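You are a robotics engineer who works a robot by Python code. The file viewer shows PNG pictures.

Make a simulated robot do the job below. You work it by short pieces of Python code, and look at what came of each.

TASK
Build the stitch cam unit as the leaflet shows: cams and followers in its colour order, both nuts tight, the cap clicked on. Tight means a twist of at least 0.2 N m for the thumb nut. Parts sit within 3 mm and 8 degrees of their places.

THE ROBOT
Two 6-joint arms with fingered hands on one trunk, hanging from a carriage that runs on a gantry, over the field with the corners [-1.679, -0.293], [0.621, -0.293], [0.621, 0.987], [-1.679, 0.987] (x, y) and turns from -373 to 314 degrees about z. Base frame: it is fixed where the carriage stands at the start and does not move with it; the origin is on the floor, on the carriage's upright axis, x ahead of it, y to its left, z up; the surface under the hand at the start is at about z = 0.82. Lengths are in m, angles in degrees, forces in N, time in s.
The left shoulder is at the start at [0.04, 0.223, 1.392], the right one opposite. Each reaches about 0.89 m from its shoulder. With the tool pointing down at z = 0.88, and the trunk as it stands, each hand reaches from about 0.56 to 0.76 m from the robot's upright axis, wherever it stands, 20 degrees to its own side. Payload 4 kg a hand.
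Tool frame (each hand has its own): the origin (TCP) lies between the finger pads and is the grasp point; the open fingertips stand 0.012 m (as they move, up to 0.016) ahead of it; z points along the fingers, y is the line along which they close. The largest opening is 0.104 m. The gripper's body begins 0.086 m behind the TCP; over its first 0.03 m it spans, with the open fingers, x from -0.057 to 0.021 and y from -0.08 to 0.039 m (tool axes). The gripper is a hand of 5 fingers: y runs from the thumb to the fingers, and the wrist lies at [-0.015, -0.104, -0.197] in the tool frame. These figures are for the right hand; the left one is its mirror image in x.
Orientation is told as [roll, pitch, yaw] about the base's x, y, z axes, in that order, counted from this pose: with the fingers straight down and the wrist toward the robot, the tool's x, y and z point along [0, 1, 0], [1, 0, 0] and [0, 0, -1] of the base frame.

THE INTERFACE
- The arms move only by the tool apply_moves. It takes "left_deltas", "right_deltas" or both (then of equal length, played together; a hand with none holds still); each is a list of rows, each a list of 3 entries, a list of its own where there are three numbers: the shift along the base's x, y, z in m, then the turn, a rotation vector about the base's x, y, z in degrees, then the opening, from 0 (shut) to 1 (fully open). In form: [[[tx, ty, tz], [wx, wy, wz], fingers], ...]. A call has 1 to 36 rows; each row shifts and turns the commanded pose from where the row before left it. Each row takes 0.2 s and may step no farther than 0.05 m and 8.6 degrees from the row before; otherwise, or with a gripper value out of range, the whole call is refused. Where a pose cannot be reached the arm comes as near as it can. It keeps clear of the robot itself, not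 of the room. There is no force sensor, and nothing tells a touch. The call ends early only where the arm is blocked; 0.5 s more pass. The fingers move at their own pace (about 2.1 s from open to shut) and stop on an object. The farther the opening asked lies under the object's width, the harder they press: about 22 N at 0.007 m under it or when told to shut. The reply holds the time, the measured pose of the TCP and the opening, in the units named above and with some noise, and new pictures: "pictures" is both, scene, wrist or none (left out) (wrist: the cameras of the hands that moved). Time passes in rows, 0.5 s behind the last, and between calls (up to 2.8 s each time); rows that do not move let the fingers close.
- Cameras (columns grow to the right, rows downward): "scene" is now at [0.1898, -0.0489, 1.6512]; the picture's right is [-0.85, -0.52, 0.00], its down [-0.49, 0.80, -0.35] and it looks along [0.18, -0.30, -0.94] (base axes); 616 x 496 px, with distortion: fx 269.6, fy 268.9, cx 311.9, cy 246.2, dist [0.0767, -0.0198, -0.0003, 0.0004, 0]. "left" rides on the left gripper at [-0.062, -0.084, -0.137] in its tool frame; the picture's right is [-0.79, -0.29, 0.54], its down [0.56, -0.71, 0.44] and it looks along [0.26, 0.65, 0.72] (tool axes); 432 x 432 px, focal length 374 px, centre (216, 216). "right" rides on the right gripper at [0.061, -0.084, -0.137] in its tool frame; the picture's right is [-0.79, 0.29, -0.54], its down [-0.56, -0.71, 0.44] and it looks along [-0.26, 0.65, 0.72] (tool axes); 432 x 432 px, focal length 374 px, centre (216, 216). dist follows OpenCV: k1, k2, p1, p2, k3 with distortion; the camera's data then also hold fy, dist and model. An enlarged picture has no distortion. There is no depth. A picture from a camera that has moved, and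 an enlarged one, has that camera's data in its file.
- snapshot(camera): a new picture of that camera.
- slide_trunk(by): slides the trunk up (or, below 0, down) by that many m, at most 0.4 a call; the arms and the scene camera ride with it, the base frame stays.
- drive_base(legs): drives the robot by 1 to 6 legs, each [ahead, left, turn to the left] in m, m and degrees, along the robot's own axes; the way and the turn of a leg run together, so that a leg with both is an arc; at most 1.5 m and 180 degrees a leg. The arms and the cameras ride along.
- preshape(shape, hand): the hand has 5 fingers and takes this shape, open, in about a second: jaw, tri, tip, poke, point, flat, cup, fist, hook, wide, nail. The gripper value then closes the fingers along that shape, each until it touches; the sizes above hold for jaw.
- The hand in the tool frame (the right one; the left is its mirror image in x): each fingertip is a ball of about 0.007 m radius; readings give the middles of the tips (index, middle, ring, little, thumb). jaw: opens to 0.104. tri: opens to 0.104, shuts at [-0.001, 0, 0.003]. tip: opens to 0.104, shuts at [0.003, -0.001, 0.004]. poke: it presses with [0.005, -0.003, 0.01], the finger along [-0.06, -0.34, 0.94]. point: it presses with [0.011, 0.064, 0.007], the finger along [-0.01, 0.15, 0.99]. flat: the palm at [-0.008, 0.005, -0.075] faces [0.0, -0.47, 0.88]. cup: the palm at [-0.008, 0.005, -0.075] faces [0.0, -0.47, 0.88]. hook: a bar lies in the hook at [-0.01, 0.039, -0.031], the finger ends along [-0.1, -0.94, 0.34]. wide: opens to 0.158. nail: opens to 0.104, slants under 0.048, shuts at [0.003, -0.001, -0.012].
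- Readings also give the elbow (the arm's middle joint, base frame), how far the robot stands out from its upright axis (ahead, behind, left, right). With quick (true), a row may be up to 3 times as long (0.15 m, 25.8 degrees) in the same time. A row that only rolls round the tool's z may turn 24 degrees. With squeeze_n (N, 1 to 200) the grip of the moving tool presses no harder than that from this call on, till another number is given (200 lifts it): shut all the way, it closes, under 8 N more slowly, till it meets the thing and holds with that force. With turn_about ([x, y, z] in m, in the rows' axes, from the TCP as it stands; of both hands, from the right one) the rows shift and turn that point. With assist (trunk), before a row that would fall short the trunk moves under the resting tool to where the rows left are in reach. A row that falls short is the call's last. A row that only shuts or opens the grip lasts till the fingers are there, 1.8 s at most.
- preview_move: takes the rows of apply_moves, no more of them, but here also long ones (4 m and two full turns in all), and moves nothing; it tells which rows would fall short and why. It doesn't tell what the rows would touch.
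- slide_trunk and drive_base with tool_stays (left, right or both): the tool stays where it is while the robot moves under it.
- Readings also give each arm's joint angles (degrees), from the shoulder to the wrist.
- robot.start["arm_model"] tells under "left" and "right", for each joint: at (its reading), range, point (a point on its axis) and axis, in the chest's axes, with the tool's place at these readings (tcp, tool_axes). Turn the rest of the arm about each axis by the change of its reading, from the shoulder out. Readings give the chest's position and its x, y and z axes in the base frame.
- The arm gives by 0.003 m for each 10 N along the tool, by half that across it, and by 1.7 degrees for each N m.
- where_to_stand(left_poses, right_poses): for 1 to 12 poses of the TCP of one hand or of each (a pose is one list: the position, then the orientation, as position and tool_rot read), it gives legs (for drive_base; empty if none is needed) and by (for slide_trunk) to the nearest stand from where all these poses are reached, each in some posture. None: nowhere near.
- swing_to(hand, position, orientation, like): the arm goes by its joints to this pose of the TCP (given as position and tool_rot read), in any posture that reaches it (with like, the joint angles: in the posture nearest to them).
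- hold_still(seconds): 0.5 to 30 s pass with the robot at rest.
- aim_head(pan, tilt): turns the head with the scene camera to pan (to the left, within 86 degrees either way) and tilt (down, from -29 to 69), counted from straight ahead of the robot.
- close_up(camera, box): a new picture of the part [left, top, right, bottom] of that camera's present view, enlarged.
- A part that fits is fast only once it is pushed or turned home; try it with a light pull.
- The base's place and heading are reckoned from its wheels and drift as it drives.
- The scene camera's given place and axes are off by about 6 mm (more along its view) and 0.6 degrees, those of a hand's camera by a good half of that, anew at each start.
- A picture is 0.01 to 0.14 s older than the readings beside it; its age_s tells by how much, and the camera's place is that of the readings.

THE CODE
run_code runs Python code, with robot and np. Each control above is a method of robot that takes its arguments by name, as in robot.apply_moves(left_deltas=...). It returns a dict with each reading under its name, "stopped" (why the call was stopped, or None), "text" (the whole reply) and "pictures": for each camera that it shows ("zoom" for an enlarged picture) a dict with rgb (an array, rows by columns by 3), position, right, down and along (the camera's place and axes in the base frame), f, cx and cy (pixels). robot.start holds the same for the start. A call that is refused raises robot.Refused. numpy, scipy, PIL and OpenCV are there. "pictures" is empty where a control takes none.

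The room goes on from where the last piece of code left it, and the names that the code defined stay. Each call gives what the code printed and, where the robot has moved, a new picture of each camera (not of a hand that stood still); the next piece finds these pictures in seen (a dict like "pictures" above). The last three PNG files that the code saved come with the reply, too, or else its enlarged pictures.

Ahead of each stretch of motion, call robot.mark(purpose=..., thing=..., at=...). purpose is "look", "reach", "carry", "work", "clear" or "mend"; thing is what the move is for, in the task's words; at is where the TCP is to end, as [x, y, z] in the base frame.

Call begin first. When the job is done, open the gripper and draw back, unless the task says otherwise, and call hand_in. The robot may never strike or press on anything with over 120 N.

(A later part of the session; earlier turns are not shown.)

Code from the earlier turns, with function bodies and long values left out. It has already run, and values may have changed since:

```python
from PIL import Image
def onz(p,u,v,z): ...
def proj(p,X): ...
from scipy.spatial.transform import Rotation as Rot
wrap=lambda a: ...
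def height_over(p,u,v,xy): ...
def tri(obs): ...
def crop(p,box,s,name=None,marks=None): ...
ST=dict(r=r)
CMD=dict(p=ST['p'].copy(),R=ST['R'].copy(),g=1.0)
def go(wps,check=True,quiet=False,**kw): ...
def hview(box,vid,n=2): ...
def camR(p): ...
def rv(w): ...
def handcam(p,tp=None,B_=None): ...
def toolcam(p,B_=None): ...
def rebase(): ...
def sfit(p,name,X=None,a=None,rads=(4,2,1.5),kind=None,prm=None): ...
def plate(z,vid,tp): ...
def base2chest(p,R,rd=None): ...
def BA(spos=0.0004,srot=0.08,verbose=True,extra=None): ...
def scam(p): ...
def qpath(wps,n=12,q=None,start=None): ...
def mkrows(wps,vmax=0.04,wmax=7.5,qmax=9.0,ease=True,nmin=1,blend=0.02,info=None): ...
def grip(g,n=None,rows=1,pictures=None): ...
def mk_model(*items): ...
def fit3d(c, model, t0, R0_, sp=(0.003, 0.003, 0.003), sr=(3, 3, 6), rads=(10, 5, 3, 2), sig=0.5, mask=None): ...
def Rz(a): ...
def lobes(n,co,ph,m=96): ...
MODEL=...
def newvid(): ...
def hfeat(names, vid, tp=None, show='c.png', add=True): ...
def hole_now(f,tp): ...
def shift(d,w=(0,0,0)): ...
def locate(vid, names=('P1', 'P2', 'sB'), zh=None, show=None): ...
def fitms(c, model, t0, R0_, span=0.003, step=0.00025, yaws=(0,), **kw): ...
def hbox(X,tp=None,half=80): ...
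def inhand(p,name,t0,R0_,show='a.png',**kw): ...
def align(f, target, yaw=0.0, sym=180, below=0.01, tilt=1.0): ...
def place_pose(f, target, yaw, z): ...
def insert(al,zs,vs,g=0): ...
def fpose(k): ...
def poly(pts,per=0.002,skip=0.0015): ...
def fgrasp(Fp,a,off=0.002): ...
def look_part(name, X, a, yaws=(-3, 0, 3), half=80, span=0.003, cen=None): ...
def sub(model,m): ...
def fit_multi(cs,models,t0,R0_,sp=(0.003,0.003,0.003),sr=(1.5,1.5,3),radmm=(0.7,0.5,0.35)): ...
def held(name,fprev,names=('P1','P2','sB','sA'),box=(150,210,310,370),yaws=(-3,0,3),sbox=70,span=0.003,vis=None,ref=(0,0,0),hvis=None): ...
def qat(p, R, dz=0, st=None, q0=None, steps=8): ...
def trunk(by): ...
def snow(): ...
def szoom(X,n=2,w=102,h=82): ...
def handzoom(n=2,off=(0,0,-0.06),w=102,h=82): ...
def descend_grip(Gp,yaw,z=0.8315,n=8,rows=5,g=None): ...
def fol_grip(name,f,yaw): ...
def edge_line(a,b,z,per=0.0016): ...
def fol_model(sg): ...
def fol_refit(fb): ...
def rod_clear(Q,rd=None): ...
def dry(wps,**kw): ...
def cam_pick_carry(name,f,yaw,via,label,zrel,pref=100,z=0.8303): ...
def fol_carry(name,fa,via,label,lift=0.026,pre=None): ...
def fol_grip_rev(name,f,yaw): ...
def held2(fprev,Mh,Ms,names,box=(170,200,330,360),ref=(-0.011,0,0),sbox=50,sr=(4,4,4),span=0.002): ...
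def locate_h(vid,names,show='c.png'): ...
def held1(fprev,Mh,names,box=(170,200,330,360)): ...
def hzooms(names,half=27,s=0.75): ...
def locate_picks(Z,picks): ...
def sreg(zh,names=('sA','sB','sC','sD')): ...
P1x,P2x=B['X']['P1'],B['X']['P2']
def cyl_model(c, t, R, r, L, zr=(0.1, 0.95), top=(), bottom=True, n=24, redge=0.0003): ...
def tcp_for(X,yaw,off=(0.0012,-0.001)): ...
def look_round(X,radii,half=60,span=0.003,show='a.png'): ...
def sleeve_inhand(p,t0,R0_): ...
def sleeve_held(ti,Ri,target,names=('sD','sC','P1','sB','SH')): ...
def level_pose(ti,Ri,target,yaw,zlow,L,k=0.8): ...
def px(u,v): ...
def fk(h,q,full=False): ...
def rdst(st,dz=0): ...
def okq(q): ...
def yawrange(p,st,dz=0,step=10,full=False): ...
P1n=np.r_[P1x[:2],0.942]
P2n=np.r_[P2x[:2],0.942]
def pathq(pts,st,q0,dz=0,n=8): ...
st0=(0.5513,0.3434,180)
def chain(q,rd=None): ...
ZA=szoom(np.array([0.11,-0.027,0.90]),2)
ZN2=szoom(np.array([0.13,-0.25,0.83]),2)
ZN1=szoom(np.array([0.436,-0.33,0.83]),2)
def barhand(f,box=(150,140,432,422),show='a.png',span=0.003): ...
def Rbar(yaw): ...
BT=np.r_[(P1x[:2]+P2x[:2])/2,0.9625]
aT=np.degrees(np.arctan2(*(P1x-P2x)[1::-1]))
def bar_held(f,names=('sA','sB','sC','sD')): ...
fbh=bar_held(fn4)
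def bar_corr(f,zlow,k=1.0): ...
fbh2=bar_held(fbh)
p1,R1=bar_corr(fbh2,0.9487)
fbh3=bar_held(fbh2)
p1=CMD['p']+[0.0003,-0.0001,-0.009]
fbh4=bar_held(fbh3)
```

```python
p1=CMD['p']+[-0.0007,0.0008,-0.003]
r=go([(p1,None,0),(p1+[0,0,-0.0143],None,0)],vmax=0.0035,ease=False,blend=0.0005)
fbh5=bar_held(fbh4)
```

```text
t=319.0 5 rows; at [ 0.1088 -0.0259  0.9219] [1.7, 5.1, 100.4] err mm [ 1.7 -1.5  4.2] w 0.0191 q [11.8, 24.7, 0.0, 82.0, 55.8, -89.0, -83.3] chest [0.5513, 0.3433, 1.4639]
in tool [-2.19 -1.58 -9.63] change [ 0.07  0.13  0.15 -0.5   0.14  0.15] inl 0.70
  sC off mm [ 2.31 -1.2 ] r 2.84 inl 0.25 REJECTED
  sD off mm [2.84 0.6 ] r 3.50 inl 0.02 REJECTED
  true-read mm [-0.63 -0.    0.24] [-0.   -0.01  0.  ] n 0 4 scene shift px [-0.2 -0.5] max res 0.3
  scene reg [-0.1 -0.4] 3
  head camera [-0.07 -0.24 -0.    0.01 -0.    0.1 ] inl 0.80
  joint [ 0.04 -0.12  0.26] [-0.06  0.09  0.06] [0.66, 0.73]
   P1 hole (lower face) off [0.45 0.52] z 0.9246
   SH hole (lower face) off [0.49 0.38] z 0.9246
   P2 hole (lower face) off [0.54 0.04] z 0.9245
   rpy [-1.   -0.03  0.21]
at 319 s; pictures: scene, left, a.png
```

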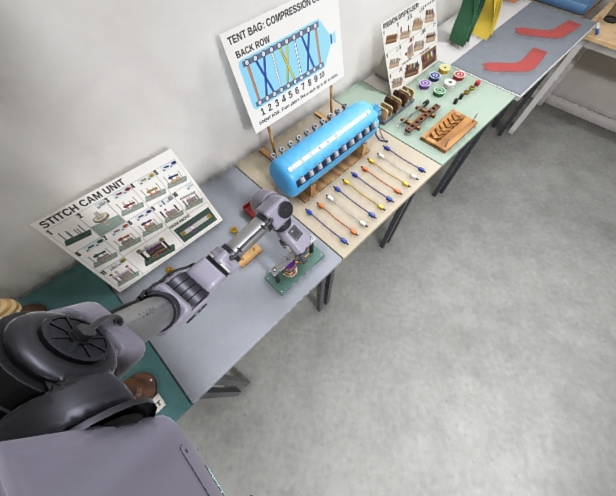

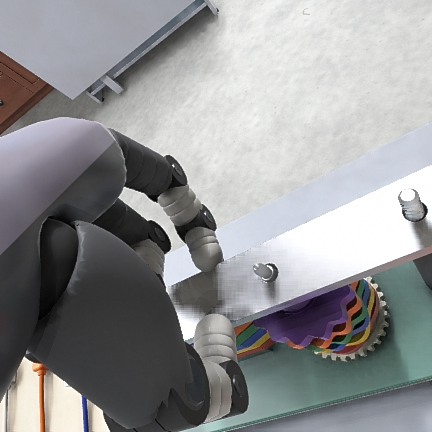

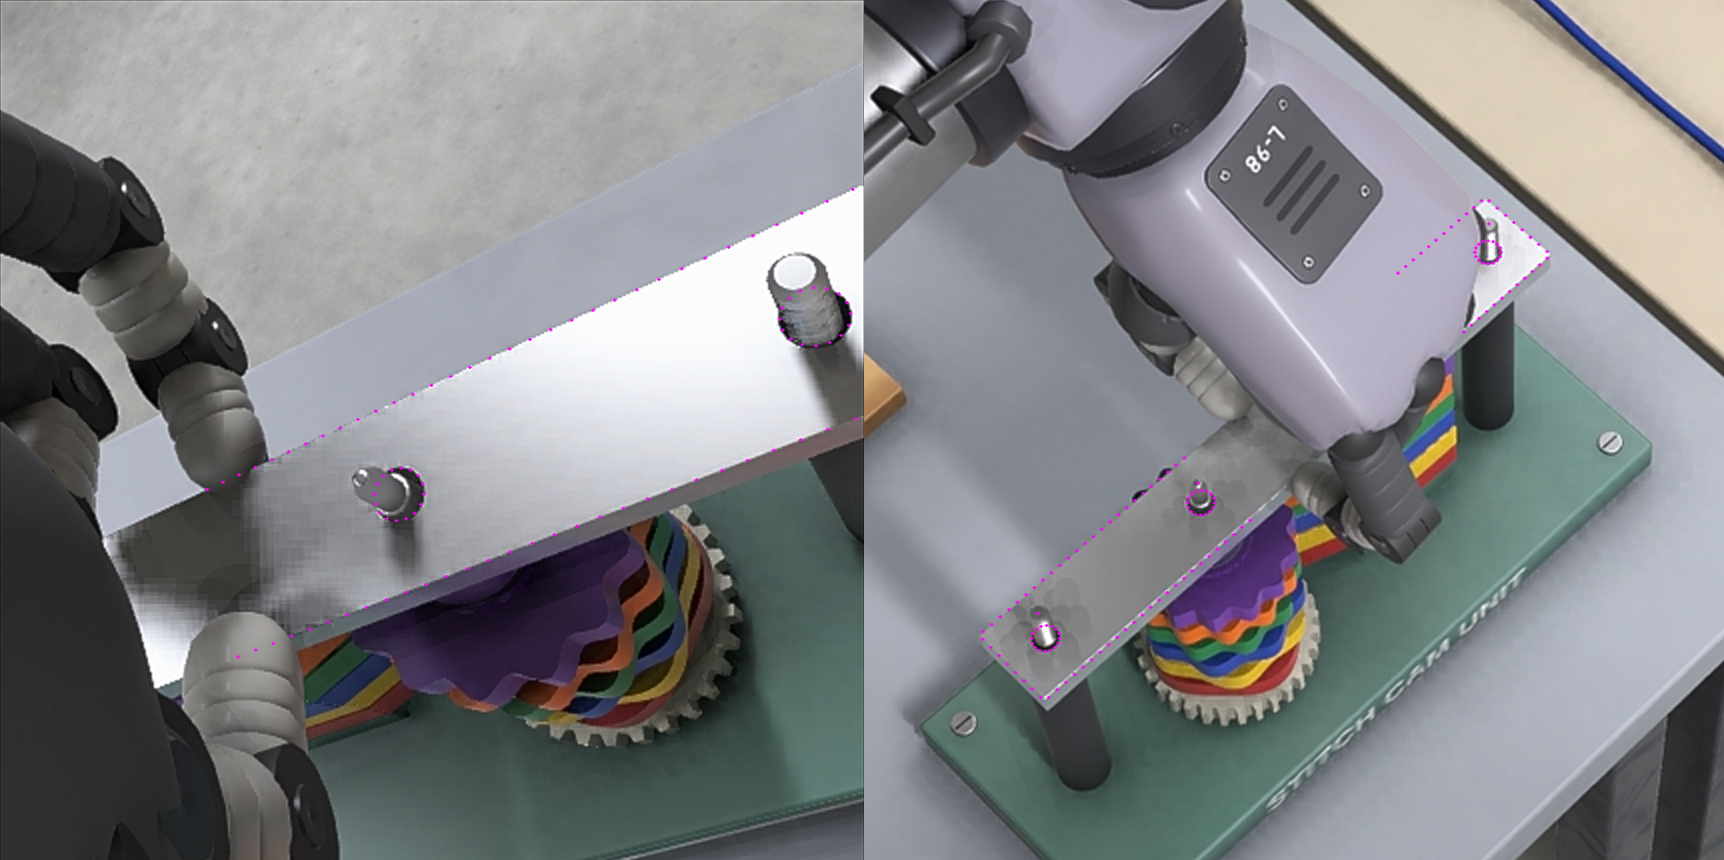

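```python
robot.mark(purpose="clear",thing="bar",at=[0.11,-0.03,0.975])
r=grip(0.37,rows=2)
fbh6=bar_held(fbh5,names=())
for nm,X in (('P1',P1n),('P2',P2n)):
    o,QQ=yawrange(np.r_[X[:2],0.948],st0,full=True,step=10); print(nm,o)
    for y in sorted(QQ)[::2]: print('   ',y,QQ[y].round(0),rod_clear(QQ[y]).min())
```

```text
t=320.7 w 0.0394 at [ 0.1088 -0.0264  0.92  ] [1.7, 5.1, 100.4] tips [[-0.0081, 0.0263, -0.0123], [0.0103, -0.004, -0.0482], [0.0005, -0.0283, -0.0122]] None
in tool [ -2.55  -1.44 -11.52] change [ 0.36  0.35  1.86 -0.97 -0.1  -0.18] inl 0.76
  true-read mm [-0.76  0.53  0.03] [-0.01 -0.01  0.  ] n 0 4 scene shift px [-0.1 -0.2] max res 0.6
  scene reg [-0.  -0.2] 3
  head camera [-0.04 -0.31  0.    0.01  0.01  0.24] inl 0.73
  joint [ 0.07 -0.15  0.35] [-0.02  0.26  0.12] [0.74, 0.67]
   P1 hole (lower face) off [0.7  0.61] z 0.9244
   SH hole (lower face) off [0.74 0.58] z 0.9244
   P2 hole (lower face) off [0.79 0.46] z 0.9245
   rpy [-1.95  0.04  0.1 ]
P1 [70, 300]
    70 [   4.   32.    0.   92.   68. -106. -101.] 0.243
    90 [ -3.  37.   0.  98.  74. -90. -84.] 0.216
    110 [-11.  42.   0. 104.  74. -73. -66.] 0.194
    130 [-19.  43.   0. 110.  65. -58. -45.] 0.174
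    150 [-24.  39.   0. 114.  47. -50. -20.] 0.143
    170 [-25.  30.   0. 116.  25. -51.   4.] 0.11
    190 [-24.  21.   0. 116.   5. -56.  23.] 0.11
    210 [-21.  12.   0. 114. -12. -62.  40.] 0.146
    230 [-17.   5.   0. 110. -25. -71.  56.] 0.19
    250 [-12.   1.   0. 105. -34. -81.  72.] 0.229
    270 [ -6.  -1.   0.  99. -38. -93.  88.] 0.26
    290 [   0.   -1.    0.   93.  -37. -105.  104.] 0.285
P2 [80, 330]
    80 [  43.   19.    0.   38.   47.  -99. -115.] 0.41
    100 [ 31.  22.   0.  58.  56. -92. -91.] 0.371
    120 [ 21.  24.   0.  72.  57. -80. -69.] 0.33
    140 [ 14.  24.   0.  82.  49. -70. -47.] 0.295
    160 [  9.  21.   0.  88.  34. -63. -23.] 0.272
    180 [  7.  15.   0.  90.  15. -60.  -0.] 0.271
    200 [  7.  10.   0.  88.  -4. -61.  23.] 0.284
    220 [  9.   5.   0.  84. -20. -65.  44.] 0.308
    240 [ 14.   2.   0.  77. -31. -73.  64.] 0.335
    260 [ 19.  -0.   0.  69. -37. -82.  83.] 0.362
    280 [ 26.  -1.   0.  58. -37. -92. 102.] 0.386
    300 [ 34.  -0.   0.  46. -32. -99. 121.] 0.408
    320 [  44.    1.    0.   30.  -23. -102.  140.] 0.426
at 321 s; pictures: scene, left, a.png
```

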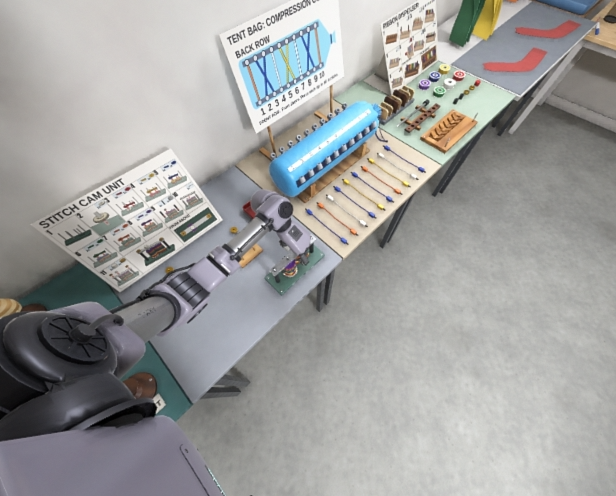

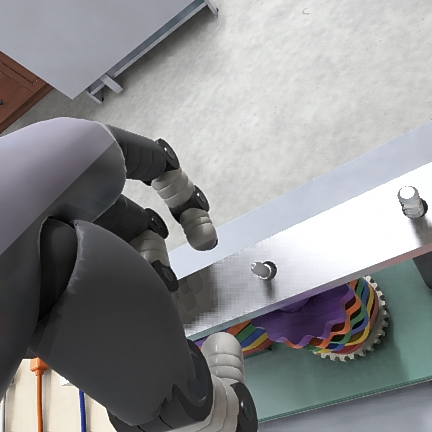

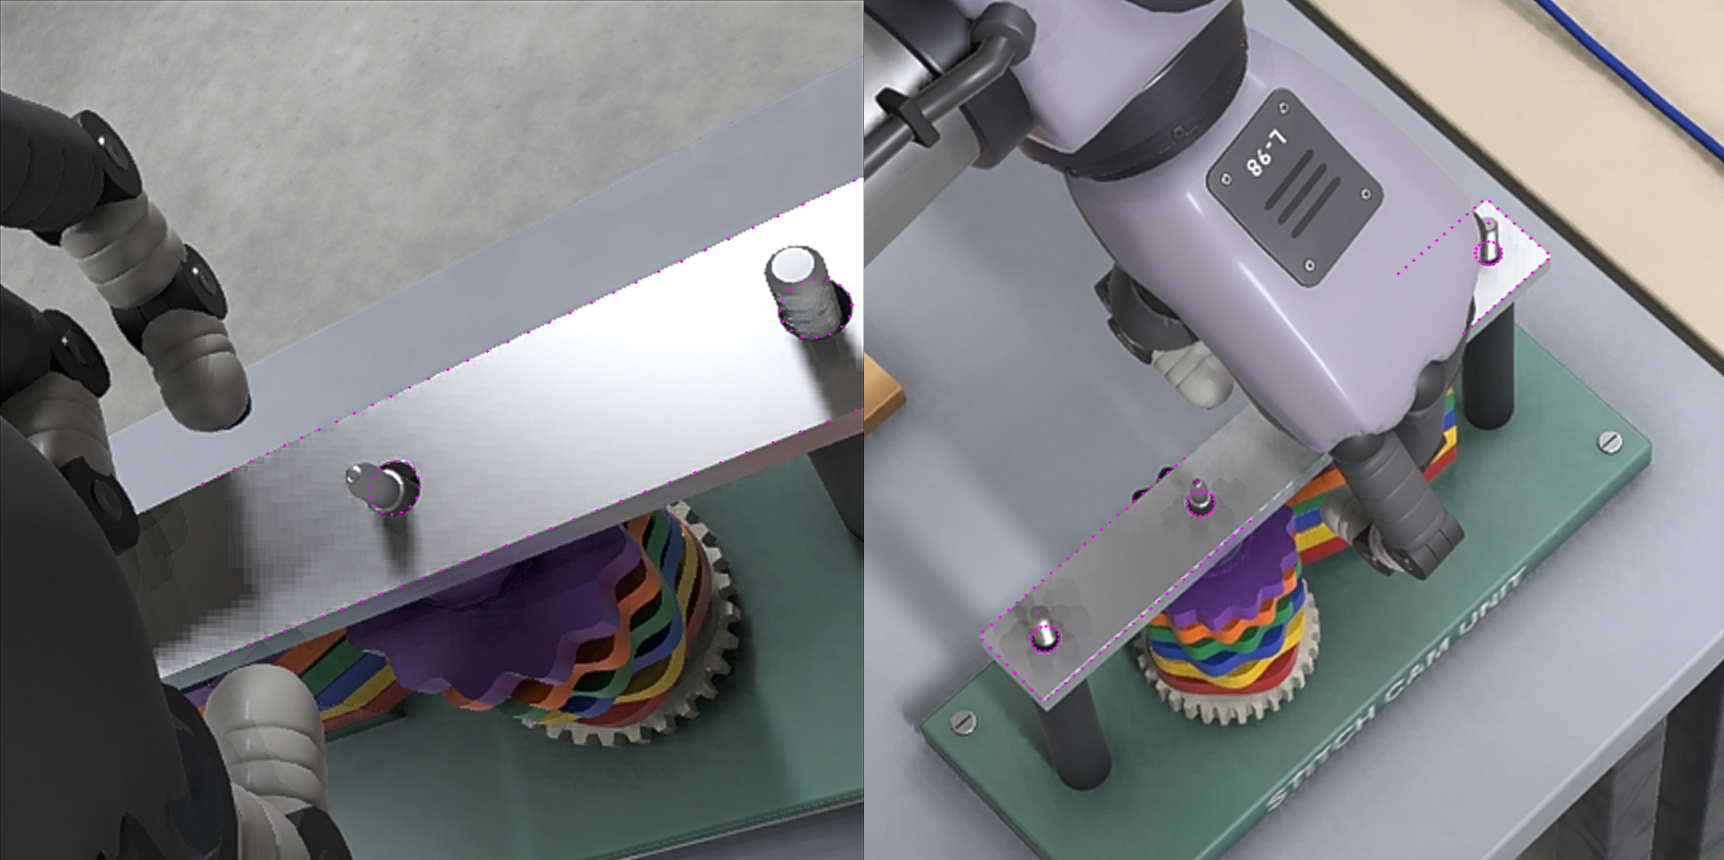

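```python
MODEL['nut']=mk_model(('circ',[0.0125],[0,0,0],36),('circ',[0.0033],[0,0,0],16))
N2=fitms(scam(ZN2),MODEL['nut'],np.array([0.174,-0.307,0.8335]),np.eye(3),sp=(0.003,0.003,0.0001),sr=(0.1,0.1,0.1),span=0.005); print(N2['t'],N2['inl'])
N1=fitms(scam(ZN1),MODEL['nut'],np.array([0.436,-0.330,0.8335]),np.eye(3),sp=(0.003,0.003,0.0001),sr=(0.1,0.1,0.1),span=0.005); print(N1['t'],N1['inl'])
ims=[]
for Z_,N_ in ((ZN2,N2),(ZN1,N1)):
    c=scam(Z_); u,v=proj(c,N_['t']).round(); th=np.linspace(0,2*np.pi,30); ring=np.c_[N_['t'][0]+0.013*np.cos(th),N_['t'][1]+0.013*np.sin(th),0.8207+0*th]
    ims.append(crop(c,[u-40,v-40,u+40,v+40],8,marks=np.r_[N_['pts'],proj(c,ring)]))
Image.fromarray(np.hstack(ims)).save('a.png')
G=tcp_for(N2['t'],190)
for yw in (180,190,200,220): print(yw,qat([G[0],G[1],0.831],yw))
```

```text
[ 0.1738 -0.3087  0.8335] 0.7884615384615384
[ 0.4371 -0.3314  0.8335] 0.6730769230769231
180 (array([ 15.,  42.,   0.,  33.,  85., -39., -65.]), 0.0)
190 (array([  7.,  41.,   0.,  46.,  71., -31., -39.]), 0.0)
200 (array([  3.,  38.,   0.,  51.,  53., -27., -14.]), 0.0)
220 (array([  2.,  34.,   0.,  52.,  18., -26.,  33.]), 0.0)
at 321 s; pictures: a.png
```

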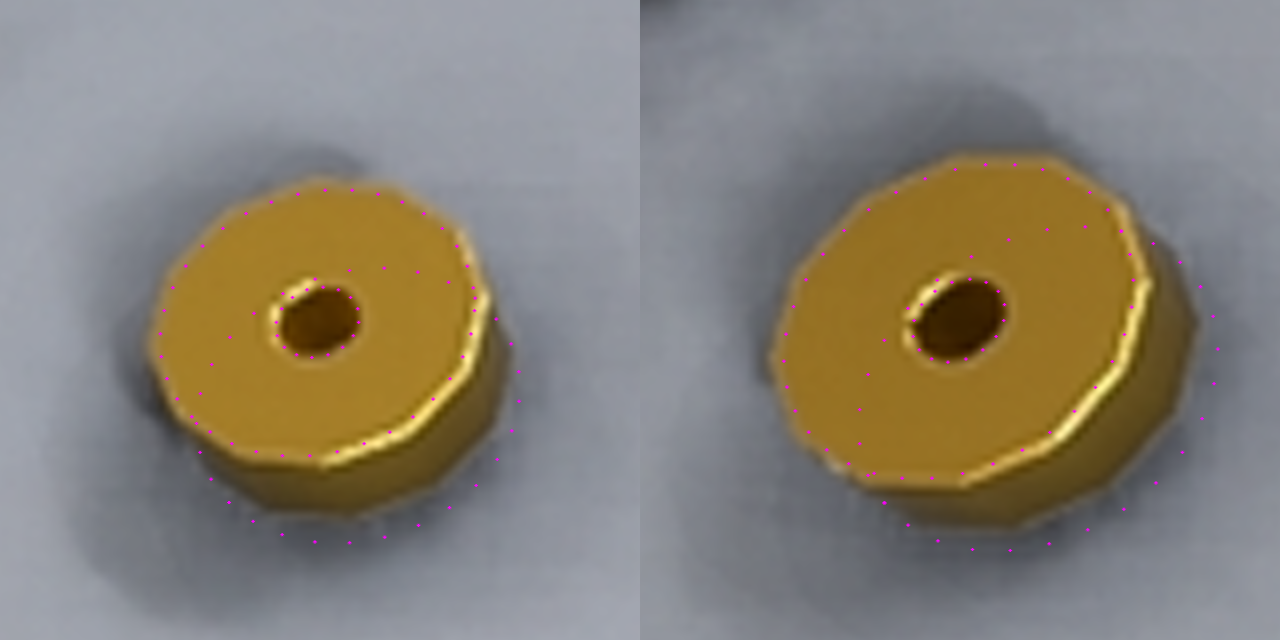

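```python
def nutmodel(Rc=0.0132,rb=0.0033):
    a=np.radians(np.arange(12)*30); return mk_model((poly(np.c_[Rc*np.cos(a),Rc*np.sin(a)],per=0.0015,skip=0.0012),None,[0,0,0],0),('circ',[rb],[0,0,0],16))
ims=[]
for Z_,N_ in ((ZN2,N2),(ZN1,N1)):
    c=scam(Z_); X0=onz(c,*proj(c,N_['t']),0.8297); best=None
    for Rc in (0.0128,0.0131,0.0134):
        f=fitms(c,nutmodel(Rc),X0,np.eye(3),sp=(0.003,0.003,0.0001),sr=(0.1,0.1,5),span=0.001,yaws=np.arange(0,30,2.5)); print(Rc,f['t'],f['v'][5].round(1),f['inl'])
        if best is None or f['inl']>best[0]['inl']: best=(f,Rc)
    f,Rc=best; M=nutmodel(Rc); P=f['t']+M[0]@f['R'].T; vis=(M[1]@f['R'].T)@(c['position']-f['t'])>0.2; vis[-16:]=False
    u,v=proj(c,f['t']).round(); ims.append(crop(c,[u-40,v-40,u+40,v+40],10,marks=proj(c,np.r_[P,P[vis]-[0,0,0.008],P[vis]-[0,0,0.010]])))
    N_['f']=f
Image.fromarray(np.hstack(ims)).save('a.png')
```

```text
0.0128 [ 0.1731 -0.3114  0.8297] 24.9 0.796875
0.0131 [ 0.1733 -0.3107  0.8297] 24.9 0.8125
0.0134 [ 0.1731 -0.3109  0.8297] 25.5 1.0
0.0128 [ 0.4374 -0.3341  0.8297] 28.3 0.46875
0.0131 [ 0.4372 -0.3334  0.8297] 27.6 0.609375
0.0134 [ 0.4373 -0.3337  0.8297] 28.1 0.984375
at 321 s; pictures: a.png
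```

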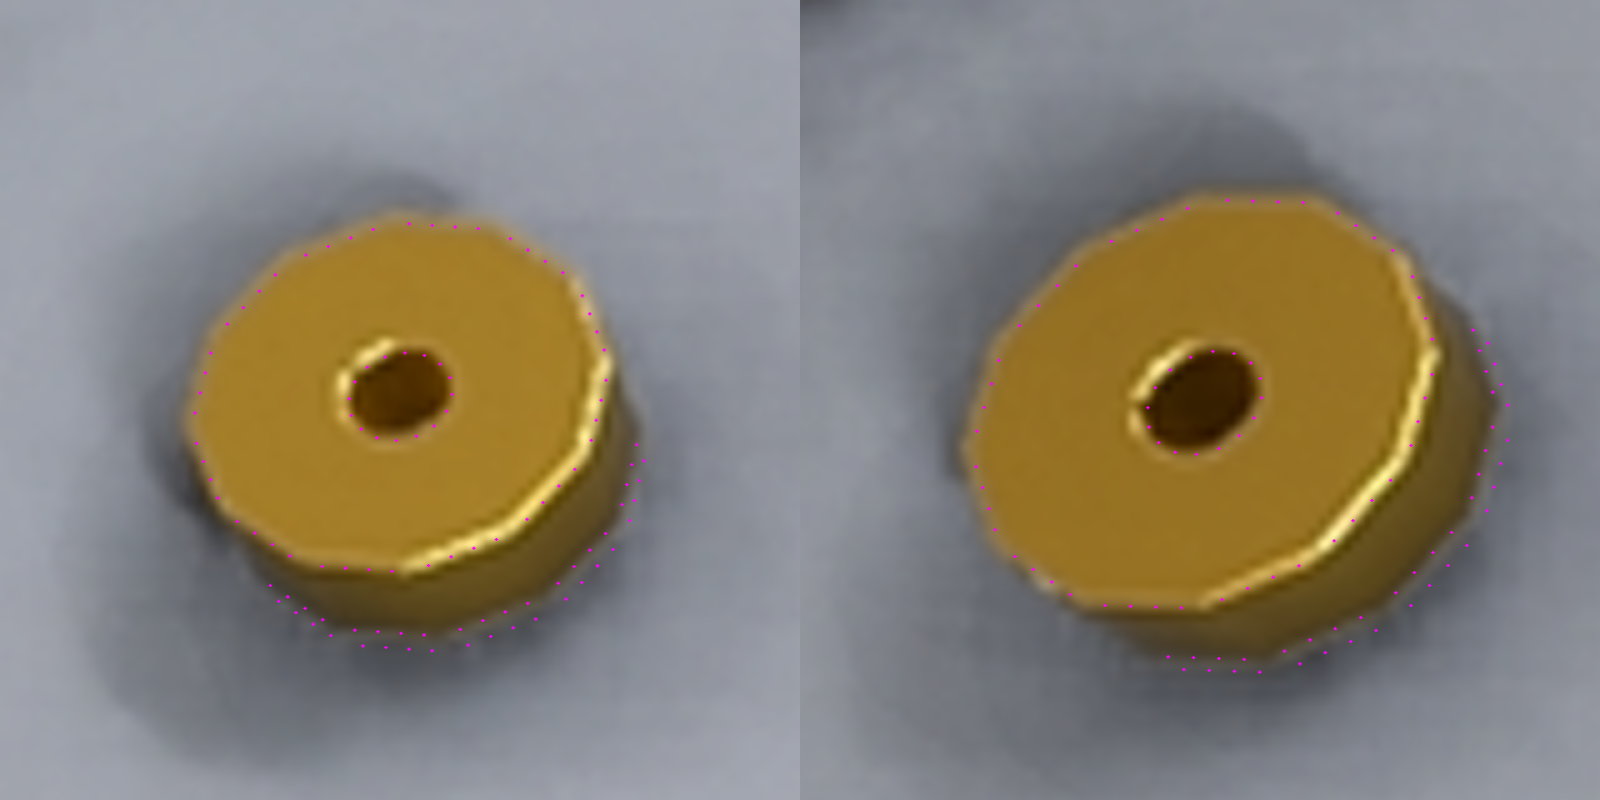

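```python
MODEL['nut']=nutmodel(0.0134); NMID=np.array([-0.0037,-0.0012,-0.0125])
X2=N2['f']['t'].copy(); X2[2]=0.8287; a2=25.5
def nutyaw(a,near): return near+wrap(((a+15+10.9-near+15)%30)-15)
y2=nutyaw(a2,200); R2n=Rbar(y2); G=X2-R2n@NMID; print(y2,G)
wp=[(np.r_[CMD['p'][:2],0.962],Rbar(102),0.37),((0.13,-0.13,0.955),Rbar(150),0.37),((G[0],G[1]+0.02,0.885),Rbar(y2),0.37),((G[0],G[1],0.838),R2n,0.37)]
kw=dict(vmax=[0.02,0.04,0.04,0.02],qmax=8,blend=0.012); dry(wp,**kw)
robot.mark(purpose="reach",thing="thumb nut",at=[G[0],G[1],0.815])
r=go(wp,**kw)
fn=look_part('nut',X2,a2,half=60,yaws=(-4,-2,0,2,4))
```

```text
201.4 [ 0.1731 -0.3148  0.8162]
19 rows; q min [-13.  25.   0.  52.  39. -90. -84.] max [ 12.  48.   0.  94.  72. -25.  12.] end [  2.  39.   0.  52.  52. -25. -10.] ik err 0.0000 rod [0.204 0.204 0.266 0.454 0.467 0.463]
   every row is in reach
t=325.1 19 rows; at [ 0.174  -0.3152  0.8389] [-0.3, -0.9, -158.5] err mm [ 0.9 -0.4  0.9] w 0.0392 q [1.3, 39.6, 0.0, 52.7, 52.5, -25.7, -9.9] chest [0.5513, 0.3434, 1.4638]
nut seen off mm [-1.29 -0.5   1.34] yaw 25.2 inl 0.55
at 325 s; pictures: scene, left, a.png
```

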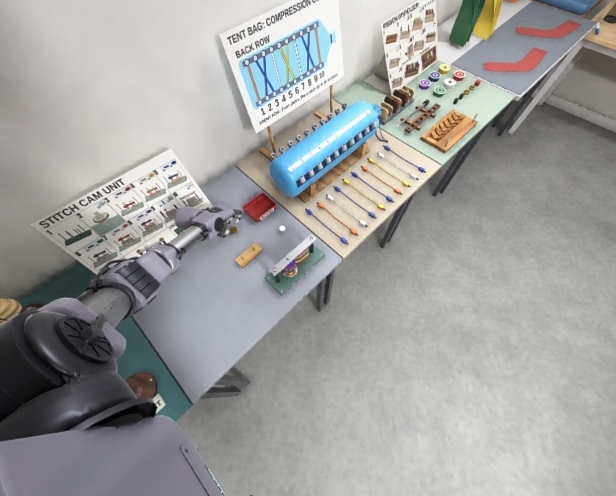

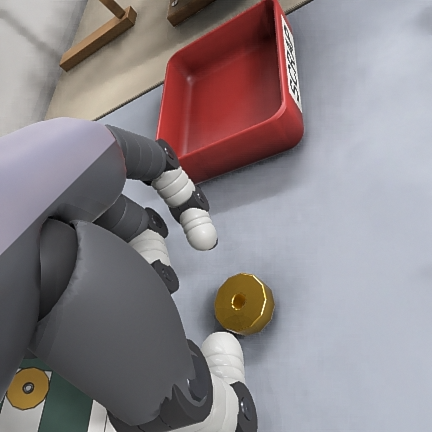

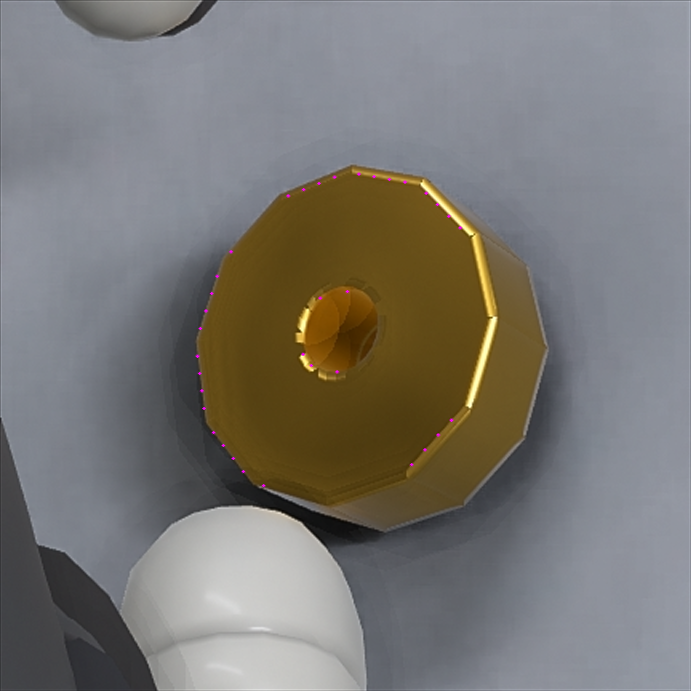

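```python
pn=hview(hbox(X2,half=60),newvid()); c=handcam(pn)
V=np.array([(352,166),(425,178),(476,232),(496,318),(472,407),(410,478),(330,505),(256,484),(208,425),(197,345),(226,255),(283,193)])/1.6
Vb=np.array([(530,265),(547,348),(524,437),(463,504),(385,530)])/1.6
for zt in (0.8287,0.8297,0.8307):
    W=np.array([onz(c,u,v,zt) for u,v in V]); cen=W.mean(0); print(zt,cen,np.linalg.norm(W-cen,axis=1).mean()*1e3,[round((zt-height_over(c,*vb,w[:2])[2])*1e3,1) for vb,w in zip(Vb,W[2:7])], (np.degrees(np.arctan2(*(W-cen)[:,1::-1].T))%30).round(1))
```

```text
0.8287 [ 0.1712 -0.3116  0.8287] 13.860288216977676 [np.float64(9.3), np.float64(8.8), np.float64(9.0), np.float64(8.7), np.float64(8.7)] [25.6 25.4 26.  24.8 25.5 25.5 25.7 25.5 25.9 26.7 23.9 24. ]
0.8297 [ 0.1716 -0.311   0.8297] 13.765573109607846 [np.float64(9.3), np.float64(8.8), np.float64(8.9), np.float64(8.7), np.float64(8.7)] [25.6 25.4 26.  24.8 25.5 25.5 25.7 25.5 25.9 26.7 23.9 24. ]
0.8307 [ 0.172  -0.3104  0.8307] 13.670858002238038 [np.float64(9.2), np.float64(8.7), np.float64(8.9), np.float64(8.6), np.float64(8.6)] [25.6 25.4 26.  24.8 25.5 25.5 25.7 25.5 25.9 26.7 23.9 24. ]
at 325 s; pictures: 1027_zoom.png, 1028_zoom.png
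```

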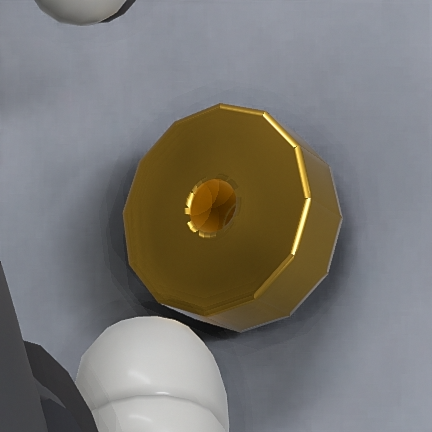

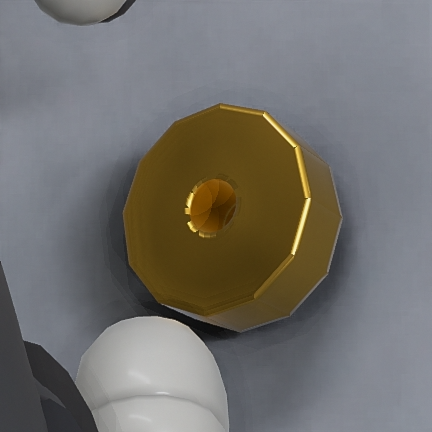

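```python
MODEL['nut']=nutmodel(0.0137,0.0034); X2=np.array([0.1716,-0.311,0.830]); G=X2-R2n@NMID; G[:2]-=[0.0008,-0.0004]
r=go([((G[0],G[1],0.8150),R2n,0.37)],vmax=0.009,qmax=4); print(r['left_fingertips'])
r=grip(0.0,8,rows=4)
p=hview([140,220,290,370],newvid()); fa=inhand(p,'nut',ST['R'].T@(X2-ST['p']),ST['R'].T@Rz(25.4),yaws=(-6,-3,0,3,6),sp=(0.003,0.003,0.001),show='b.png')
```

```text
t=326.3 4 rows; at [ 0.1726 -0.3147  0.8183] [-0.3, -1.0, -158.5] err mm [ 1.8 -0.1  3.3] w 0.0392 q [7.6, 37.6, 0.0, 42.8, 59.2, -24.1, -21.8] chest [0.5514, 0.3434, 1.4638]
[[-0.0081, 0.0263, -0.0123], [0.0101, -0.0046, -0.047], [0.0259, -0.0065, -0.0549], [0.0417, -0.009, -0.0617], [0.0005, -0.0283, -0.0122]]
t=328.3 w 0.0191 at [ 0.1726 -0.3145  0.8181] [-0.3, -0.9, -158.5] tips [[-0.007, 0.0139, -0.0128], [0.0108, -0.0035, -0.0567], [0.0004, -0.0203, -0.0126]] None
nut in tool: t [ -2.57   0.93 -12.15] change [-1.16 -1.04  0.28 -0.14  1.15 -5.34] sd [0.28 0.22 0.44 0.49 0.47 0.96] inl 0.67
at 328 s; pictures: scene, left, b.png
```

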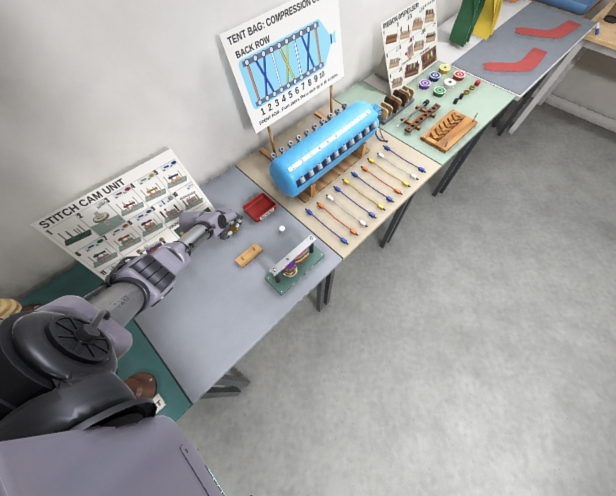

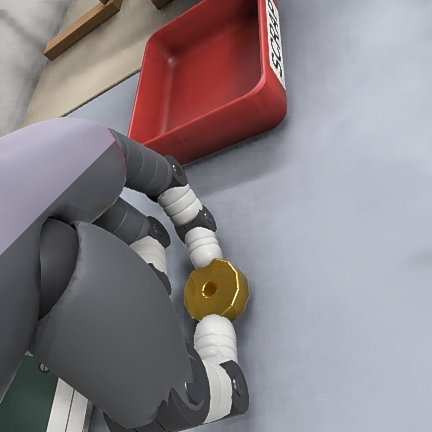

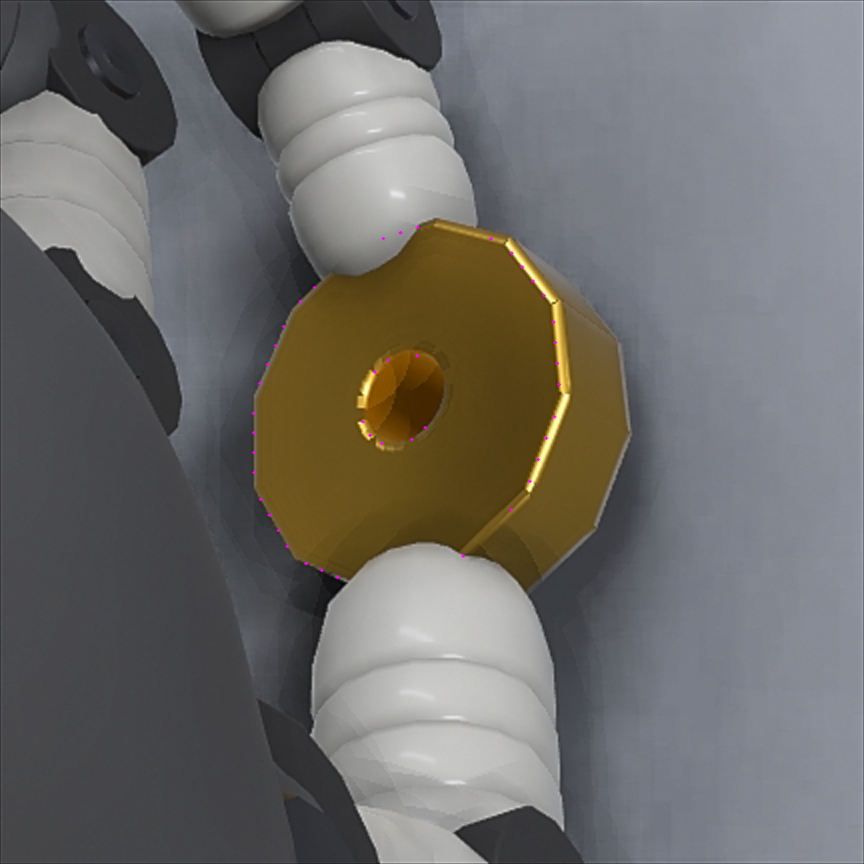

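```python
robot.mark(purpose="carry",thing="thumb nut",at=[0.027,-0.027,0.945])
r=go([(CMD['p']+[0,0,0.022],None,0)],vmax=0.008,ease=False); print(r['left_fingertips'])
def nut_full(T=0.0095):
    M=nutmodel(0.0137,0.0034); return M
p=hview([140,220,290,370],newvid()); fa2=inhand(p,'nut',fa['t'],fa['R'],yaws=(-3,0,3),sp=(0.003,0.003,0.002),sr=(6,6,5),show='b.png')
```

```text
t=329.3 3 rows; at [ 0.1707 -0.3156  0.8397] [-0.2, -0.9, -158.4] err mm [-0.1 -1.   2.7] w 0.0191 q [2.1, 39.3, 0.0, 52.2, 52.1, -25.9, -10.0] chest [0.5513, 0.3434, 1.4638]
[[-0.007, 0.0139, -0.0128], [0.0103, -0.0025, -0.0582], [0.0267, -0.0051, -0.0649], [0.0432, -0.0076, -0.0718], [0.0004, -0.0203, -0.0126]]
nut in tool: t [ -2.2    1.47 -11.31] change [-0.53 -0.38 -0.84 -0.7  -0.35  0.18] sd [0.28 0.22 0.45 0.51 0.52 0.94] inl 0.64
at 329 s; pictures: scene, left, b.png
```

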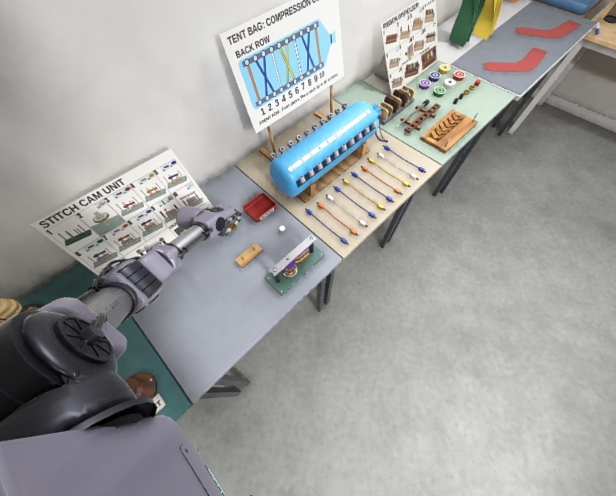

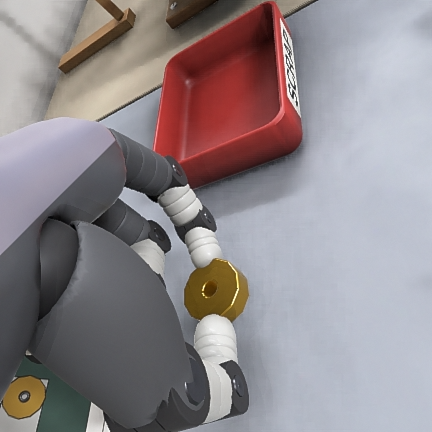

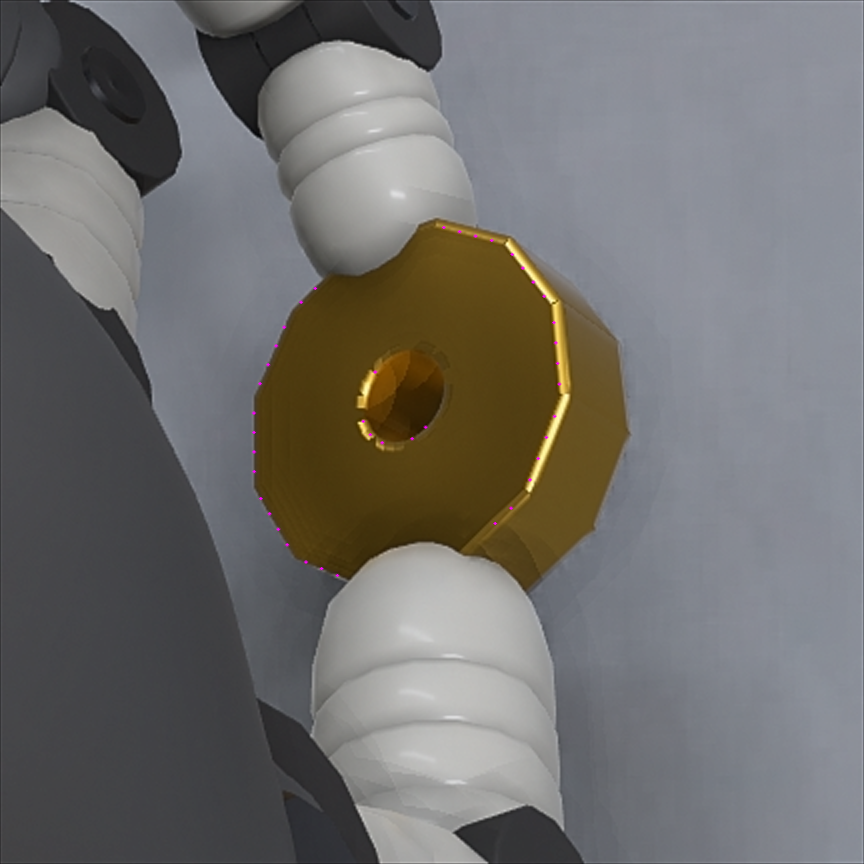

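```python
fnut=dict(t=fa['t'].copy(),R=fa['R'].copy())
Rp=Rbar(168); pp=np.r_[P2x[:2],0.9625]-Rp@fnut['t']; print(pp)
wp=[((0.16,-0.28,0.885),Rbar(199),0),((0.08,-0.12,0.965),Rbar(180),0),(pp+[0,0,0.012],Rp,0),(pp,Rp,0)]
kw=dict(vmax=[0.025,0.035,0.03,0.008],qmax=7,blend=0.012); dry(wp,**kw)
r=go(wp,**kw)
p=hview([140,220,290,370],newvid()); fa3=inhand(p,'nut',fa['t'],fa['R'],yaws=(-3,0,3),sp=(0.003,0.003,0.0005),sr=(6,6,5),show='b.png')
zb=szoom(np.r_[P2x[:2],0.95],2); Image.fromarray(zb['rgb']).save('a.png')
```

```text
[ 0.0274 -0.0294  0.9503]
15 rows; q min [ -9.  19.   0.  51.  28. -62. -15.] max [  8.  42.   0.  95.  52. -25.  11.] end [  8.  19.   0.  89.  28. -60. -15.] ik err 0.0000 rod [0.198 0.198 0.271 0.464 0.474 0.474]
   every row is in reach
t=332.8 15 rows; at [ 0.0284 -0.0299  0.9527] [-0.2, -0.9, 168.1] err mm [ 1.  -0.5  2.4] w 0.0195 q [7.9, 18.9, 0.0, 89.8, 27.8, -60.8, -14.3] chest [0.5514, 0.3435, 1.4638]
nut in tool: t [ -2.68   0.93 -11.99] change [-0.    0.11 -0.16 -1.22 -0.7   0.1 ] sd [0.21 0.16 0.33 0.5  0.58 0.97] inl 0.58
at 333 s; pictures: scene, left, b.png, a.png
```

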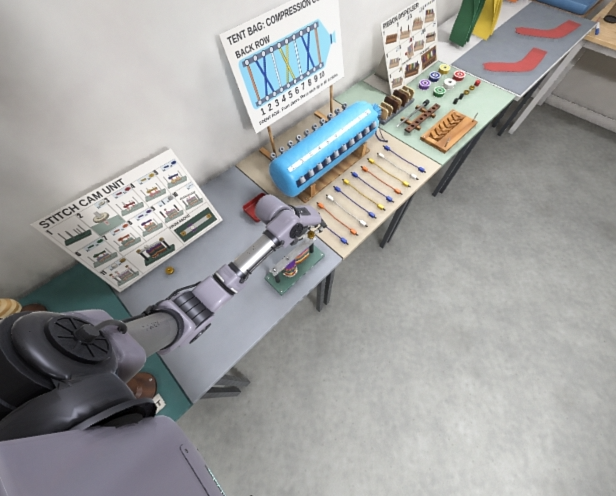

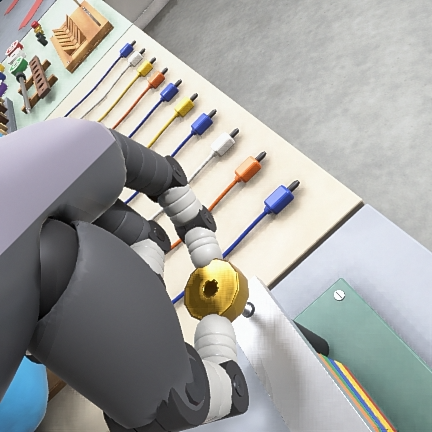

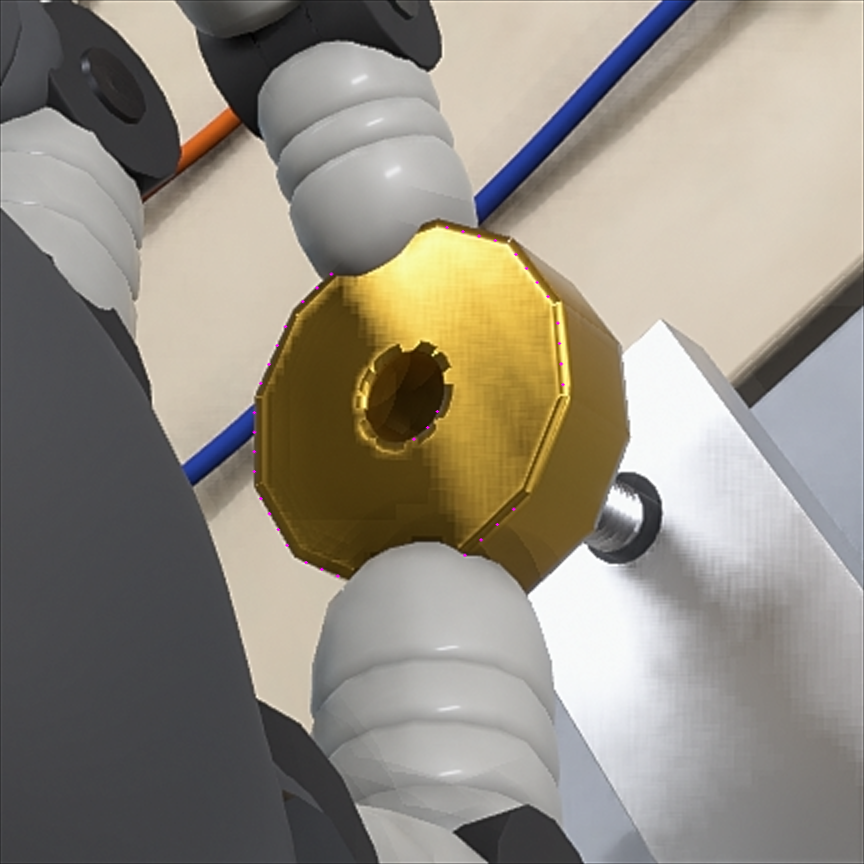

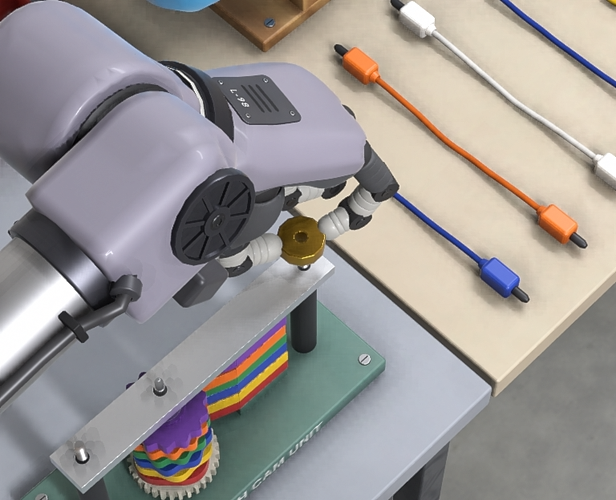

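```python
NT=0.0095
def nut_held(f,target,names=('sA','sB','sC','sD'),sr=(3,3,5),yaws=(-3,0,3)):
    M=MODEL['nut']; vid=newvid(); p=hview([140,220,290,370],vid); g=fitms(toolcam(p),M,f['t'],f['R'],yaws=yaws,span=0.003,sp=(0.003,0.003,0.0007),sr=sr); print('in tool',(g['t']*1e3).round(2),'change',g['v'].round(1),'inl %.2f'%g['inl'])
    zh=handzoom(off=(0,0,-0.03),n=2); tp=locate(vid,names,zh=zh); t,R=tp[0]+tp[1]@g['t'],tp[1]@g['R']; ch=handcam(p,tp)
    zb=szoom(np.r_[0.5*target[:2]+0.5*BT[:2],0.91],2); cs=sreg(zb)
    g2=fitms(cs,M,t,R,span=0.003,sp=(0.003,0.003,0.0001),sr=(0.1,0.1,1),rads=(2,1.5)); X,res=tri([(ch,*proj(ch,t)),(cs,*proj(cs,g2['t']))]); print('  head shift',g2['v'][:2].round(2),'inl %.2f'%g2['inl'],'miss',round(sum(res)*1e3,2),'crossing moves it',((X-t)*1e3).round(2))
    t2,R2,oks,v=fit_multi([ch,cs],[M,M],X,R,sr=(2,2,2)); print('  joint',(v[:3]*1e3).round(2),np.degrees(v[3:]).round(2),[float(round(o.mean(),2)) for o in oks],'top z %.4f'%t2[2])
    u,w=proj(cs,t2).round(); Image.fromarray(np.hstack([crop(p,[0,0,432,432],1.5,marks=np.r_[proj(ch,t2+M[0]@R2.T),proj(ch,np.array([target,target-[0,0,0.0153]]))]),crop(cs,[u-50,w-45,u+50,w+55],6.48+1e-6,marks=np.r_[proj(cs,t2+M[0]@R2.T),proj(cs,np.array([target,target-[0,0,0.0153]]))])])).save('a.png')
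    return dict(T=t2,RR=R2,tp=tp,t=tp[1].T@(t2-tp[0]),R=tp[1].T@R2)
fh=nut_held(fa3,P2x); al=align(fh,P2x,sym=0,below=NT,tilt=0.7); print(fh['t']*1e3)
```

```text
in tool [ -2.61   1.01 -11.85] change [-0.1 -0.1 -0.1 -0.2 -0.   0.1] inl 0.58
  sC off mm [-2.65 -0.33] r 3.56 inl 0.31 REJECTED
  sD off mm [ 0.04 -1.1 ] r 3.45 inl 0.73 
  true-read mm [-0.71  1.03  1.1 ] [ 0.   -0.42 -0.07] n 1 4 scene shift px [-0.3 -0.2] max res 8.6
  scene reg [-0.2 -0.2] 2
  head shift [2.51 1.08] inl 0.83 miss 1.04 crossing moves it [5.22 2.76 6.67]
  joint [0.37 0.64 0.67] [-1.14 -1.71  0.78] [0.53, 0.75] top z 0.9730
  off mm [5.91 3.53] yaw 0.0 tilt [1.9 0.9] lower face z 0.9635
[ -7.124   -3.6913 -19.204 ]
at 333 s; pictures: a.png
```

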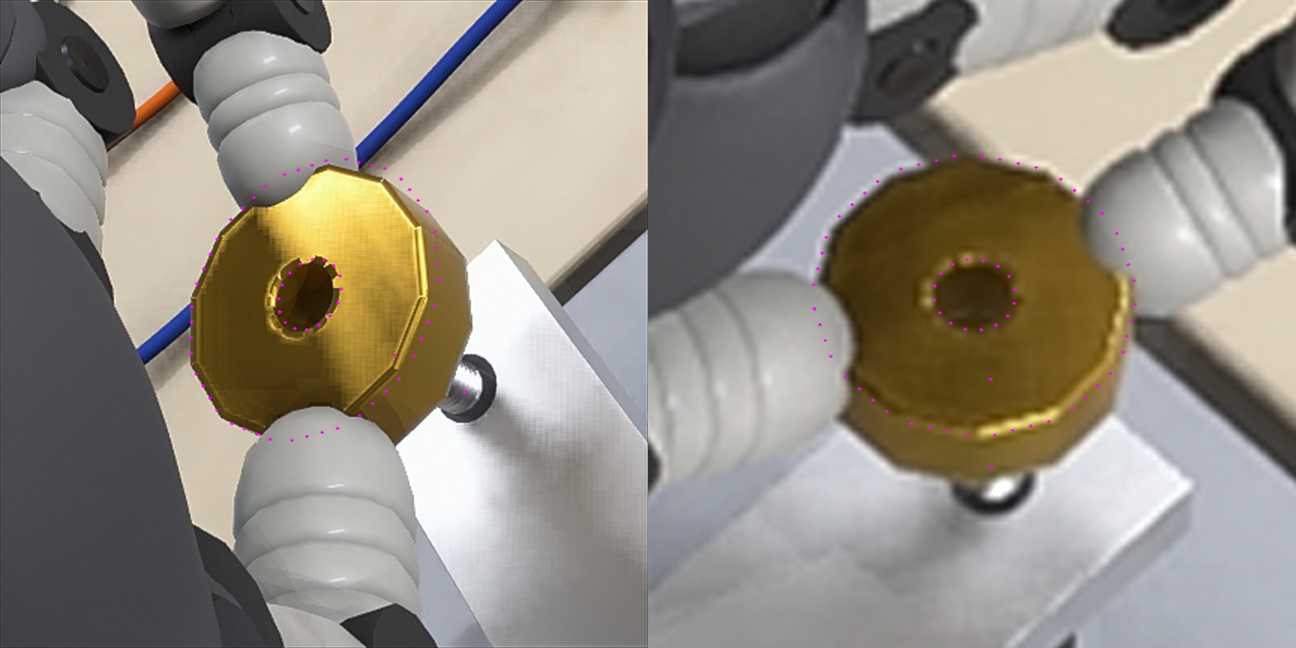

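```python
BARP=dict(t=fbh6['T'].copy(),R=Rz(Rot.from_matrix(fbh6['RR']).as_euler('ZYX',degrees=True)[0])); BARP['t'][2]=0.9317
cs=sreg(ZA if False else szoom(np.r_[BT[:2],0.91],2)); MB=MODEL['bar']
g=fitms(cs,sub(MB,(MB[0][:,1]>-0.005)|(MB[0][:,0]>0.04)),BARP['t'],BARP['R'],span=0.002,sp=(0.003,0.003,0.0001),sr=(0.1,0.1,1),rads=(2,1.5)); print('bar in head camera',g['v'].round(2),g['inl'])
zt=ST['p'][2]+0.0121; t=ST['p']+ST['R']@fa3['t']
g2=fitms(cs,MODEL['nut'],t,ST['R']@fa3['R'],span=0.004,sp=(0.003,0.003,0.0001),sr=(0.1,0.1,1),rads=(2,1.5)); Xs_=onz(cs,*proj(cs,g2['t']),zt); print('head: nut off',((Xs_-P2x)*1e3).round(2),g2['inl'])
ph=hview([190,230,390,430],newvid()); ch=handcam(ph); Me=sub(MB,(MB[0][:,0]<-0.03)&(MB[0][:,1]>-0.005))
g3=fitms(ch,Me,BARP['t'],BARP['R'],span=0.003,sp=(0.003,0.003,0.0001),sr=(0.1,0.1,0.3)); print('bar in hand camera',g3['v'].round(2),g3['inl'])
print('hand: nut off',((t-P2x)*1e3).round(2),'minus registration',((t-P2x-(g3['t']-BARP['t']))*1e3).round(2))
Image.fromarray(np.hstack([crop(ph,[0,0,432,432],2,marks=g3['pts'])[:860],crop(cs,[100,30,530,460],2,marks=np.r_[g['pts'],g2['pts']])])).save('a.png')
```

```text
scene reg [-0.2 -0.1] 3
bar in head camera [-0.1  -0.   -0.   -0.   -0.01 -0.02] 0.8881118881118881
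head: nut off [ 2.51  0.65 17.69] 0.84375
bar in hand camera [ 0.14 -1.26 -0.01  0.   -0.02 -0.  ] 0.7727272727272727
hand: nut off [ 0.99 -0.4  17.6 ] minus registration [ 0.85  0.86 17.61]
at 333 s; pictures: a.png
```

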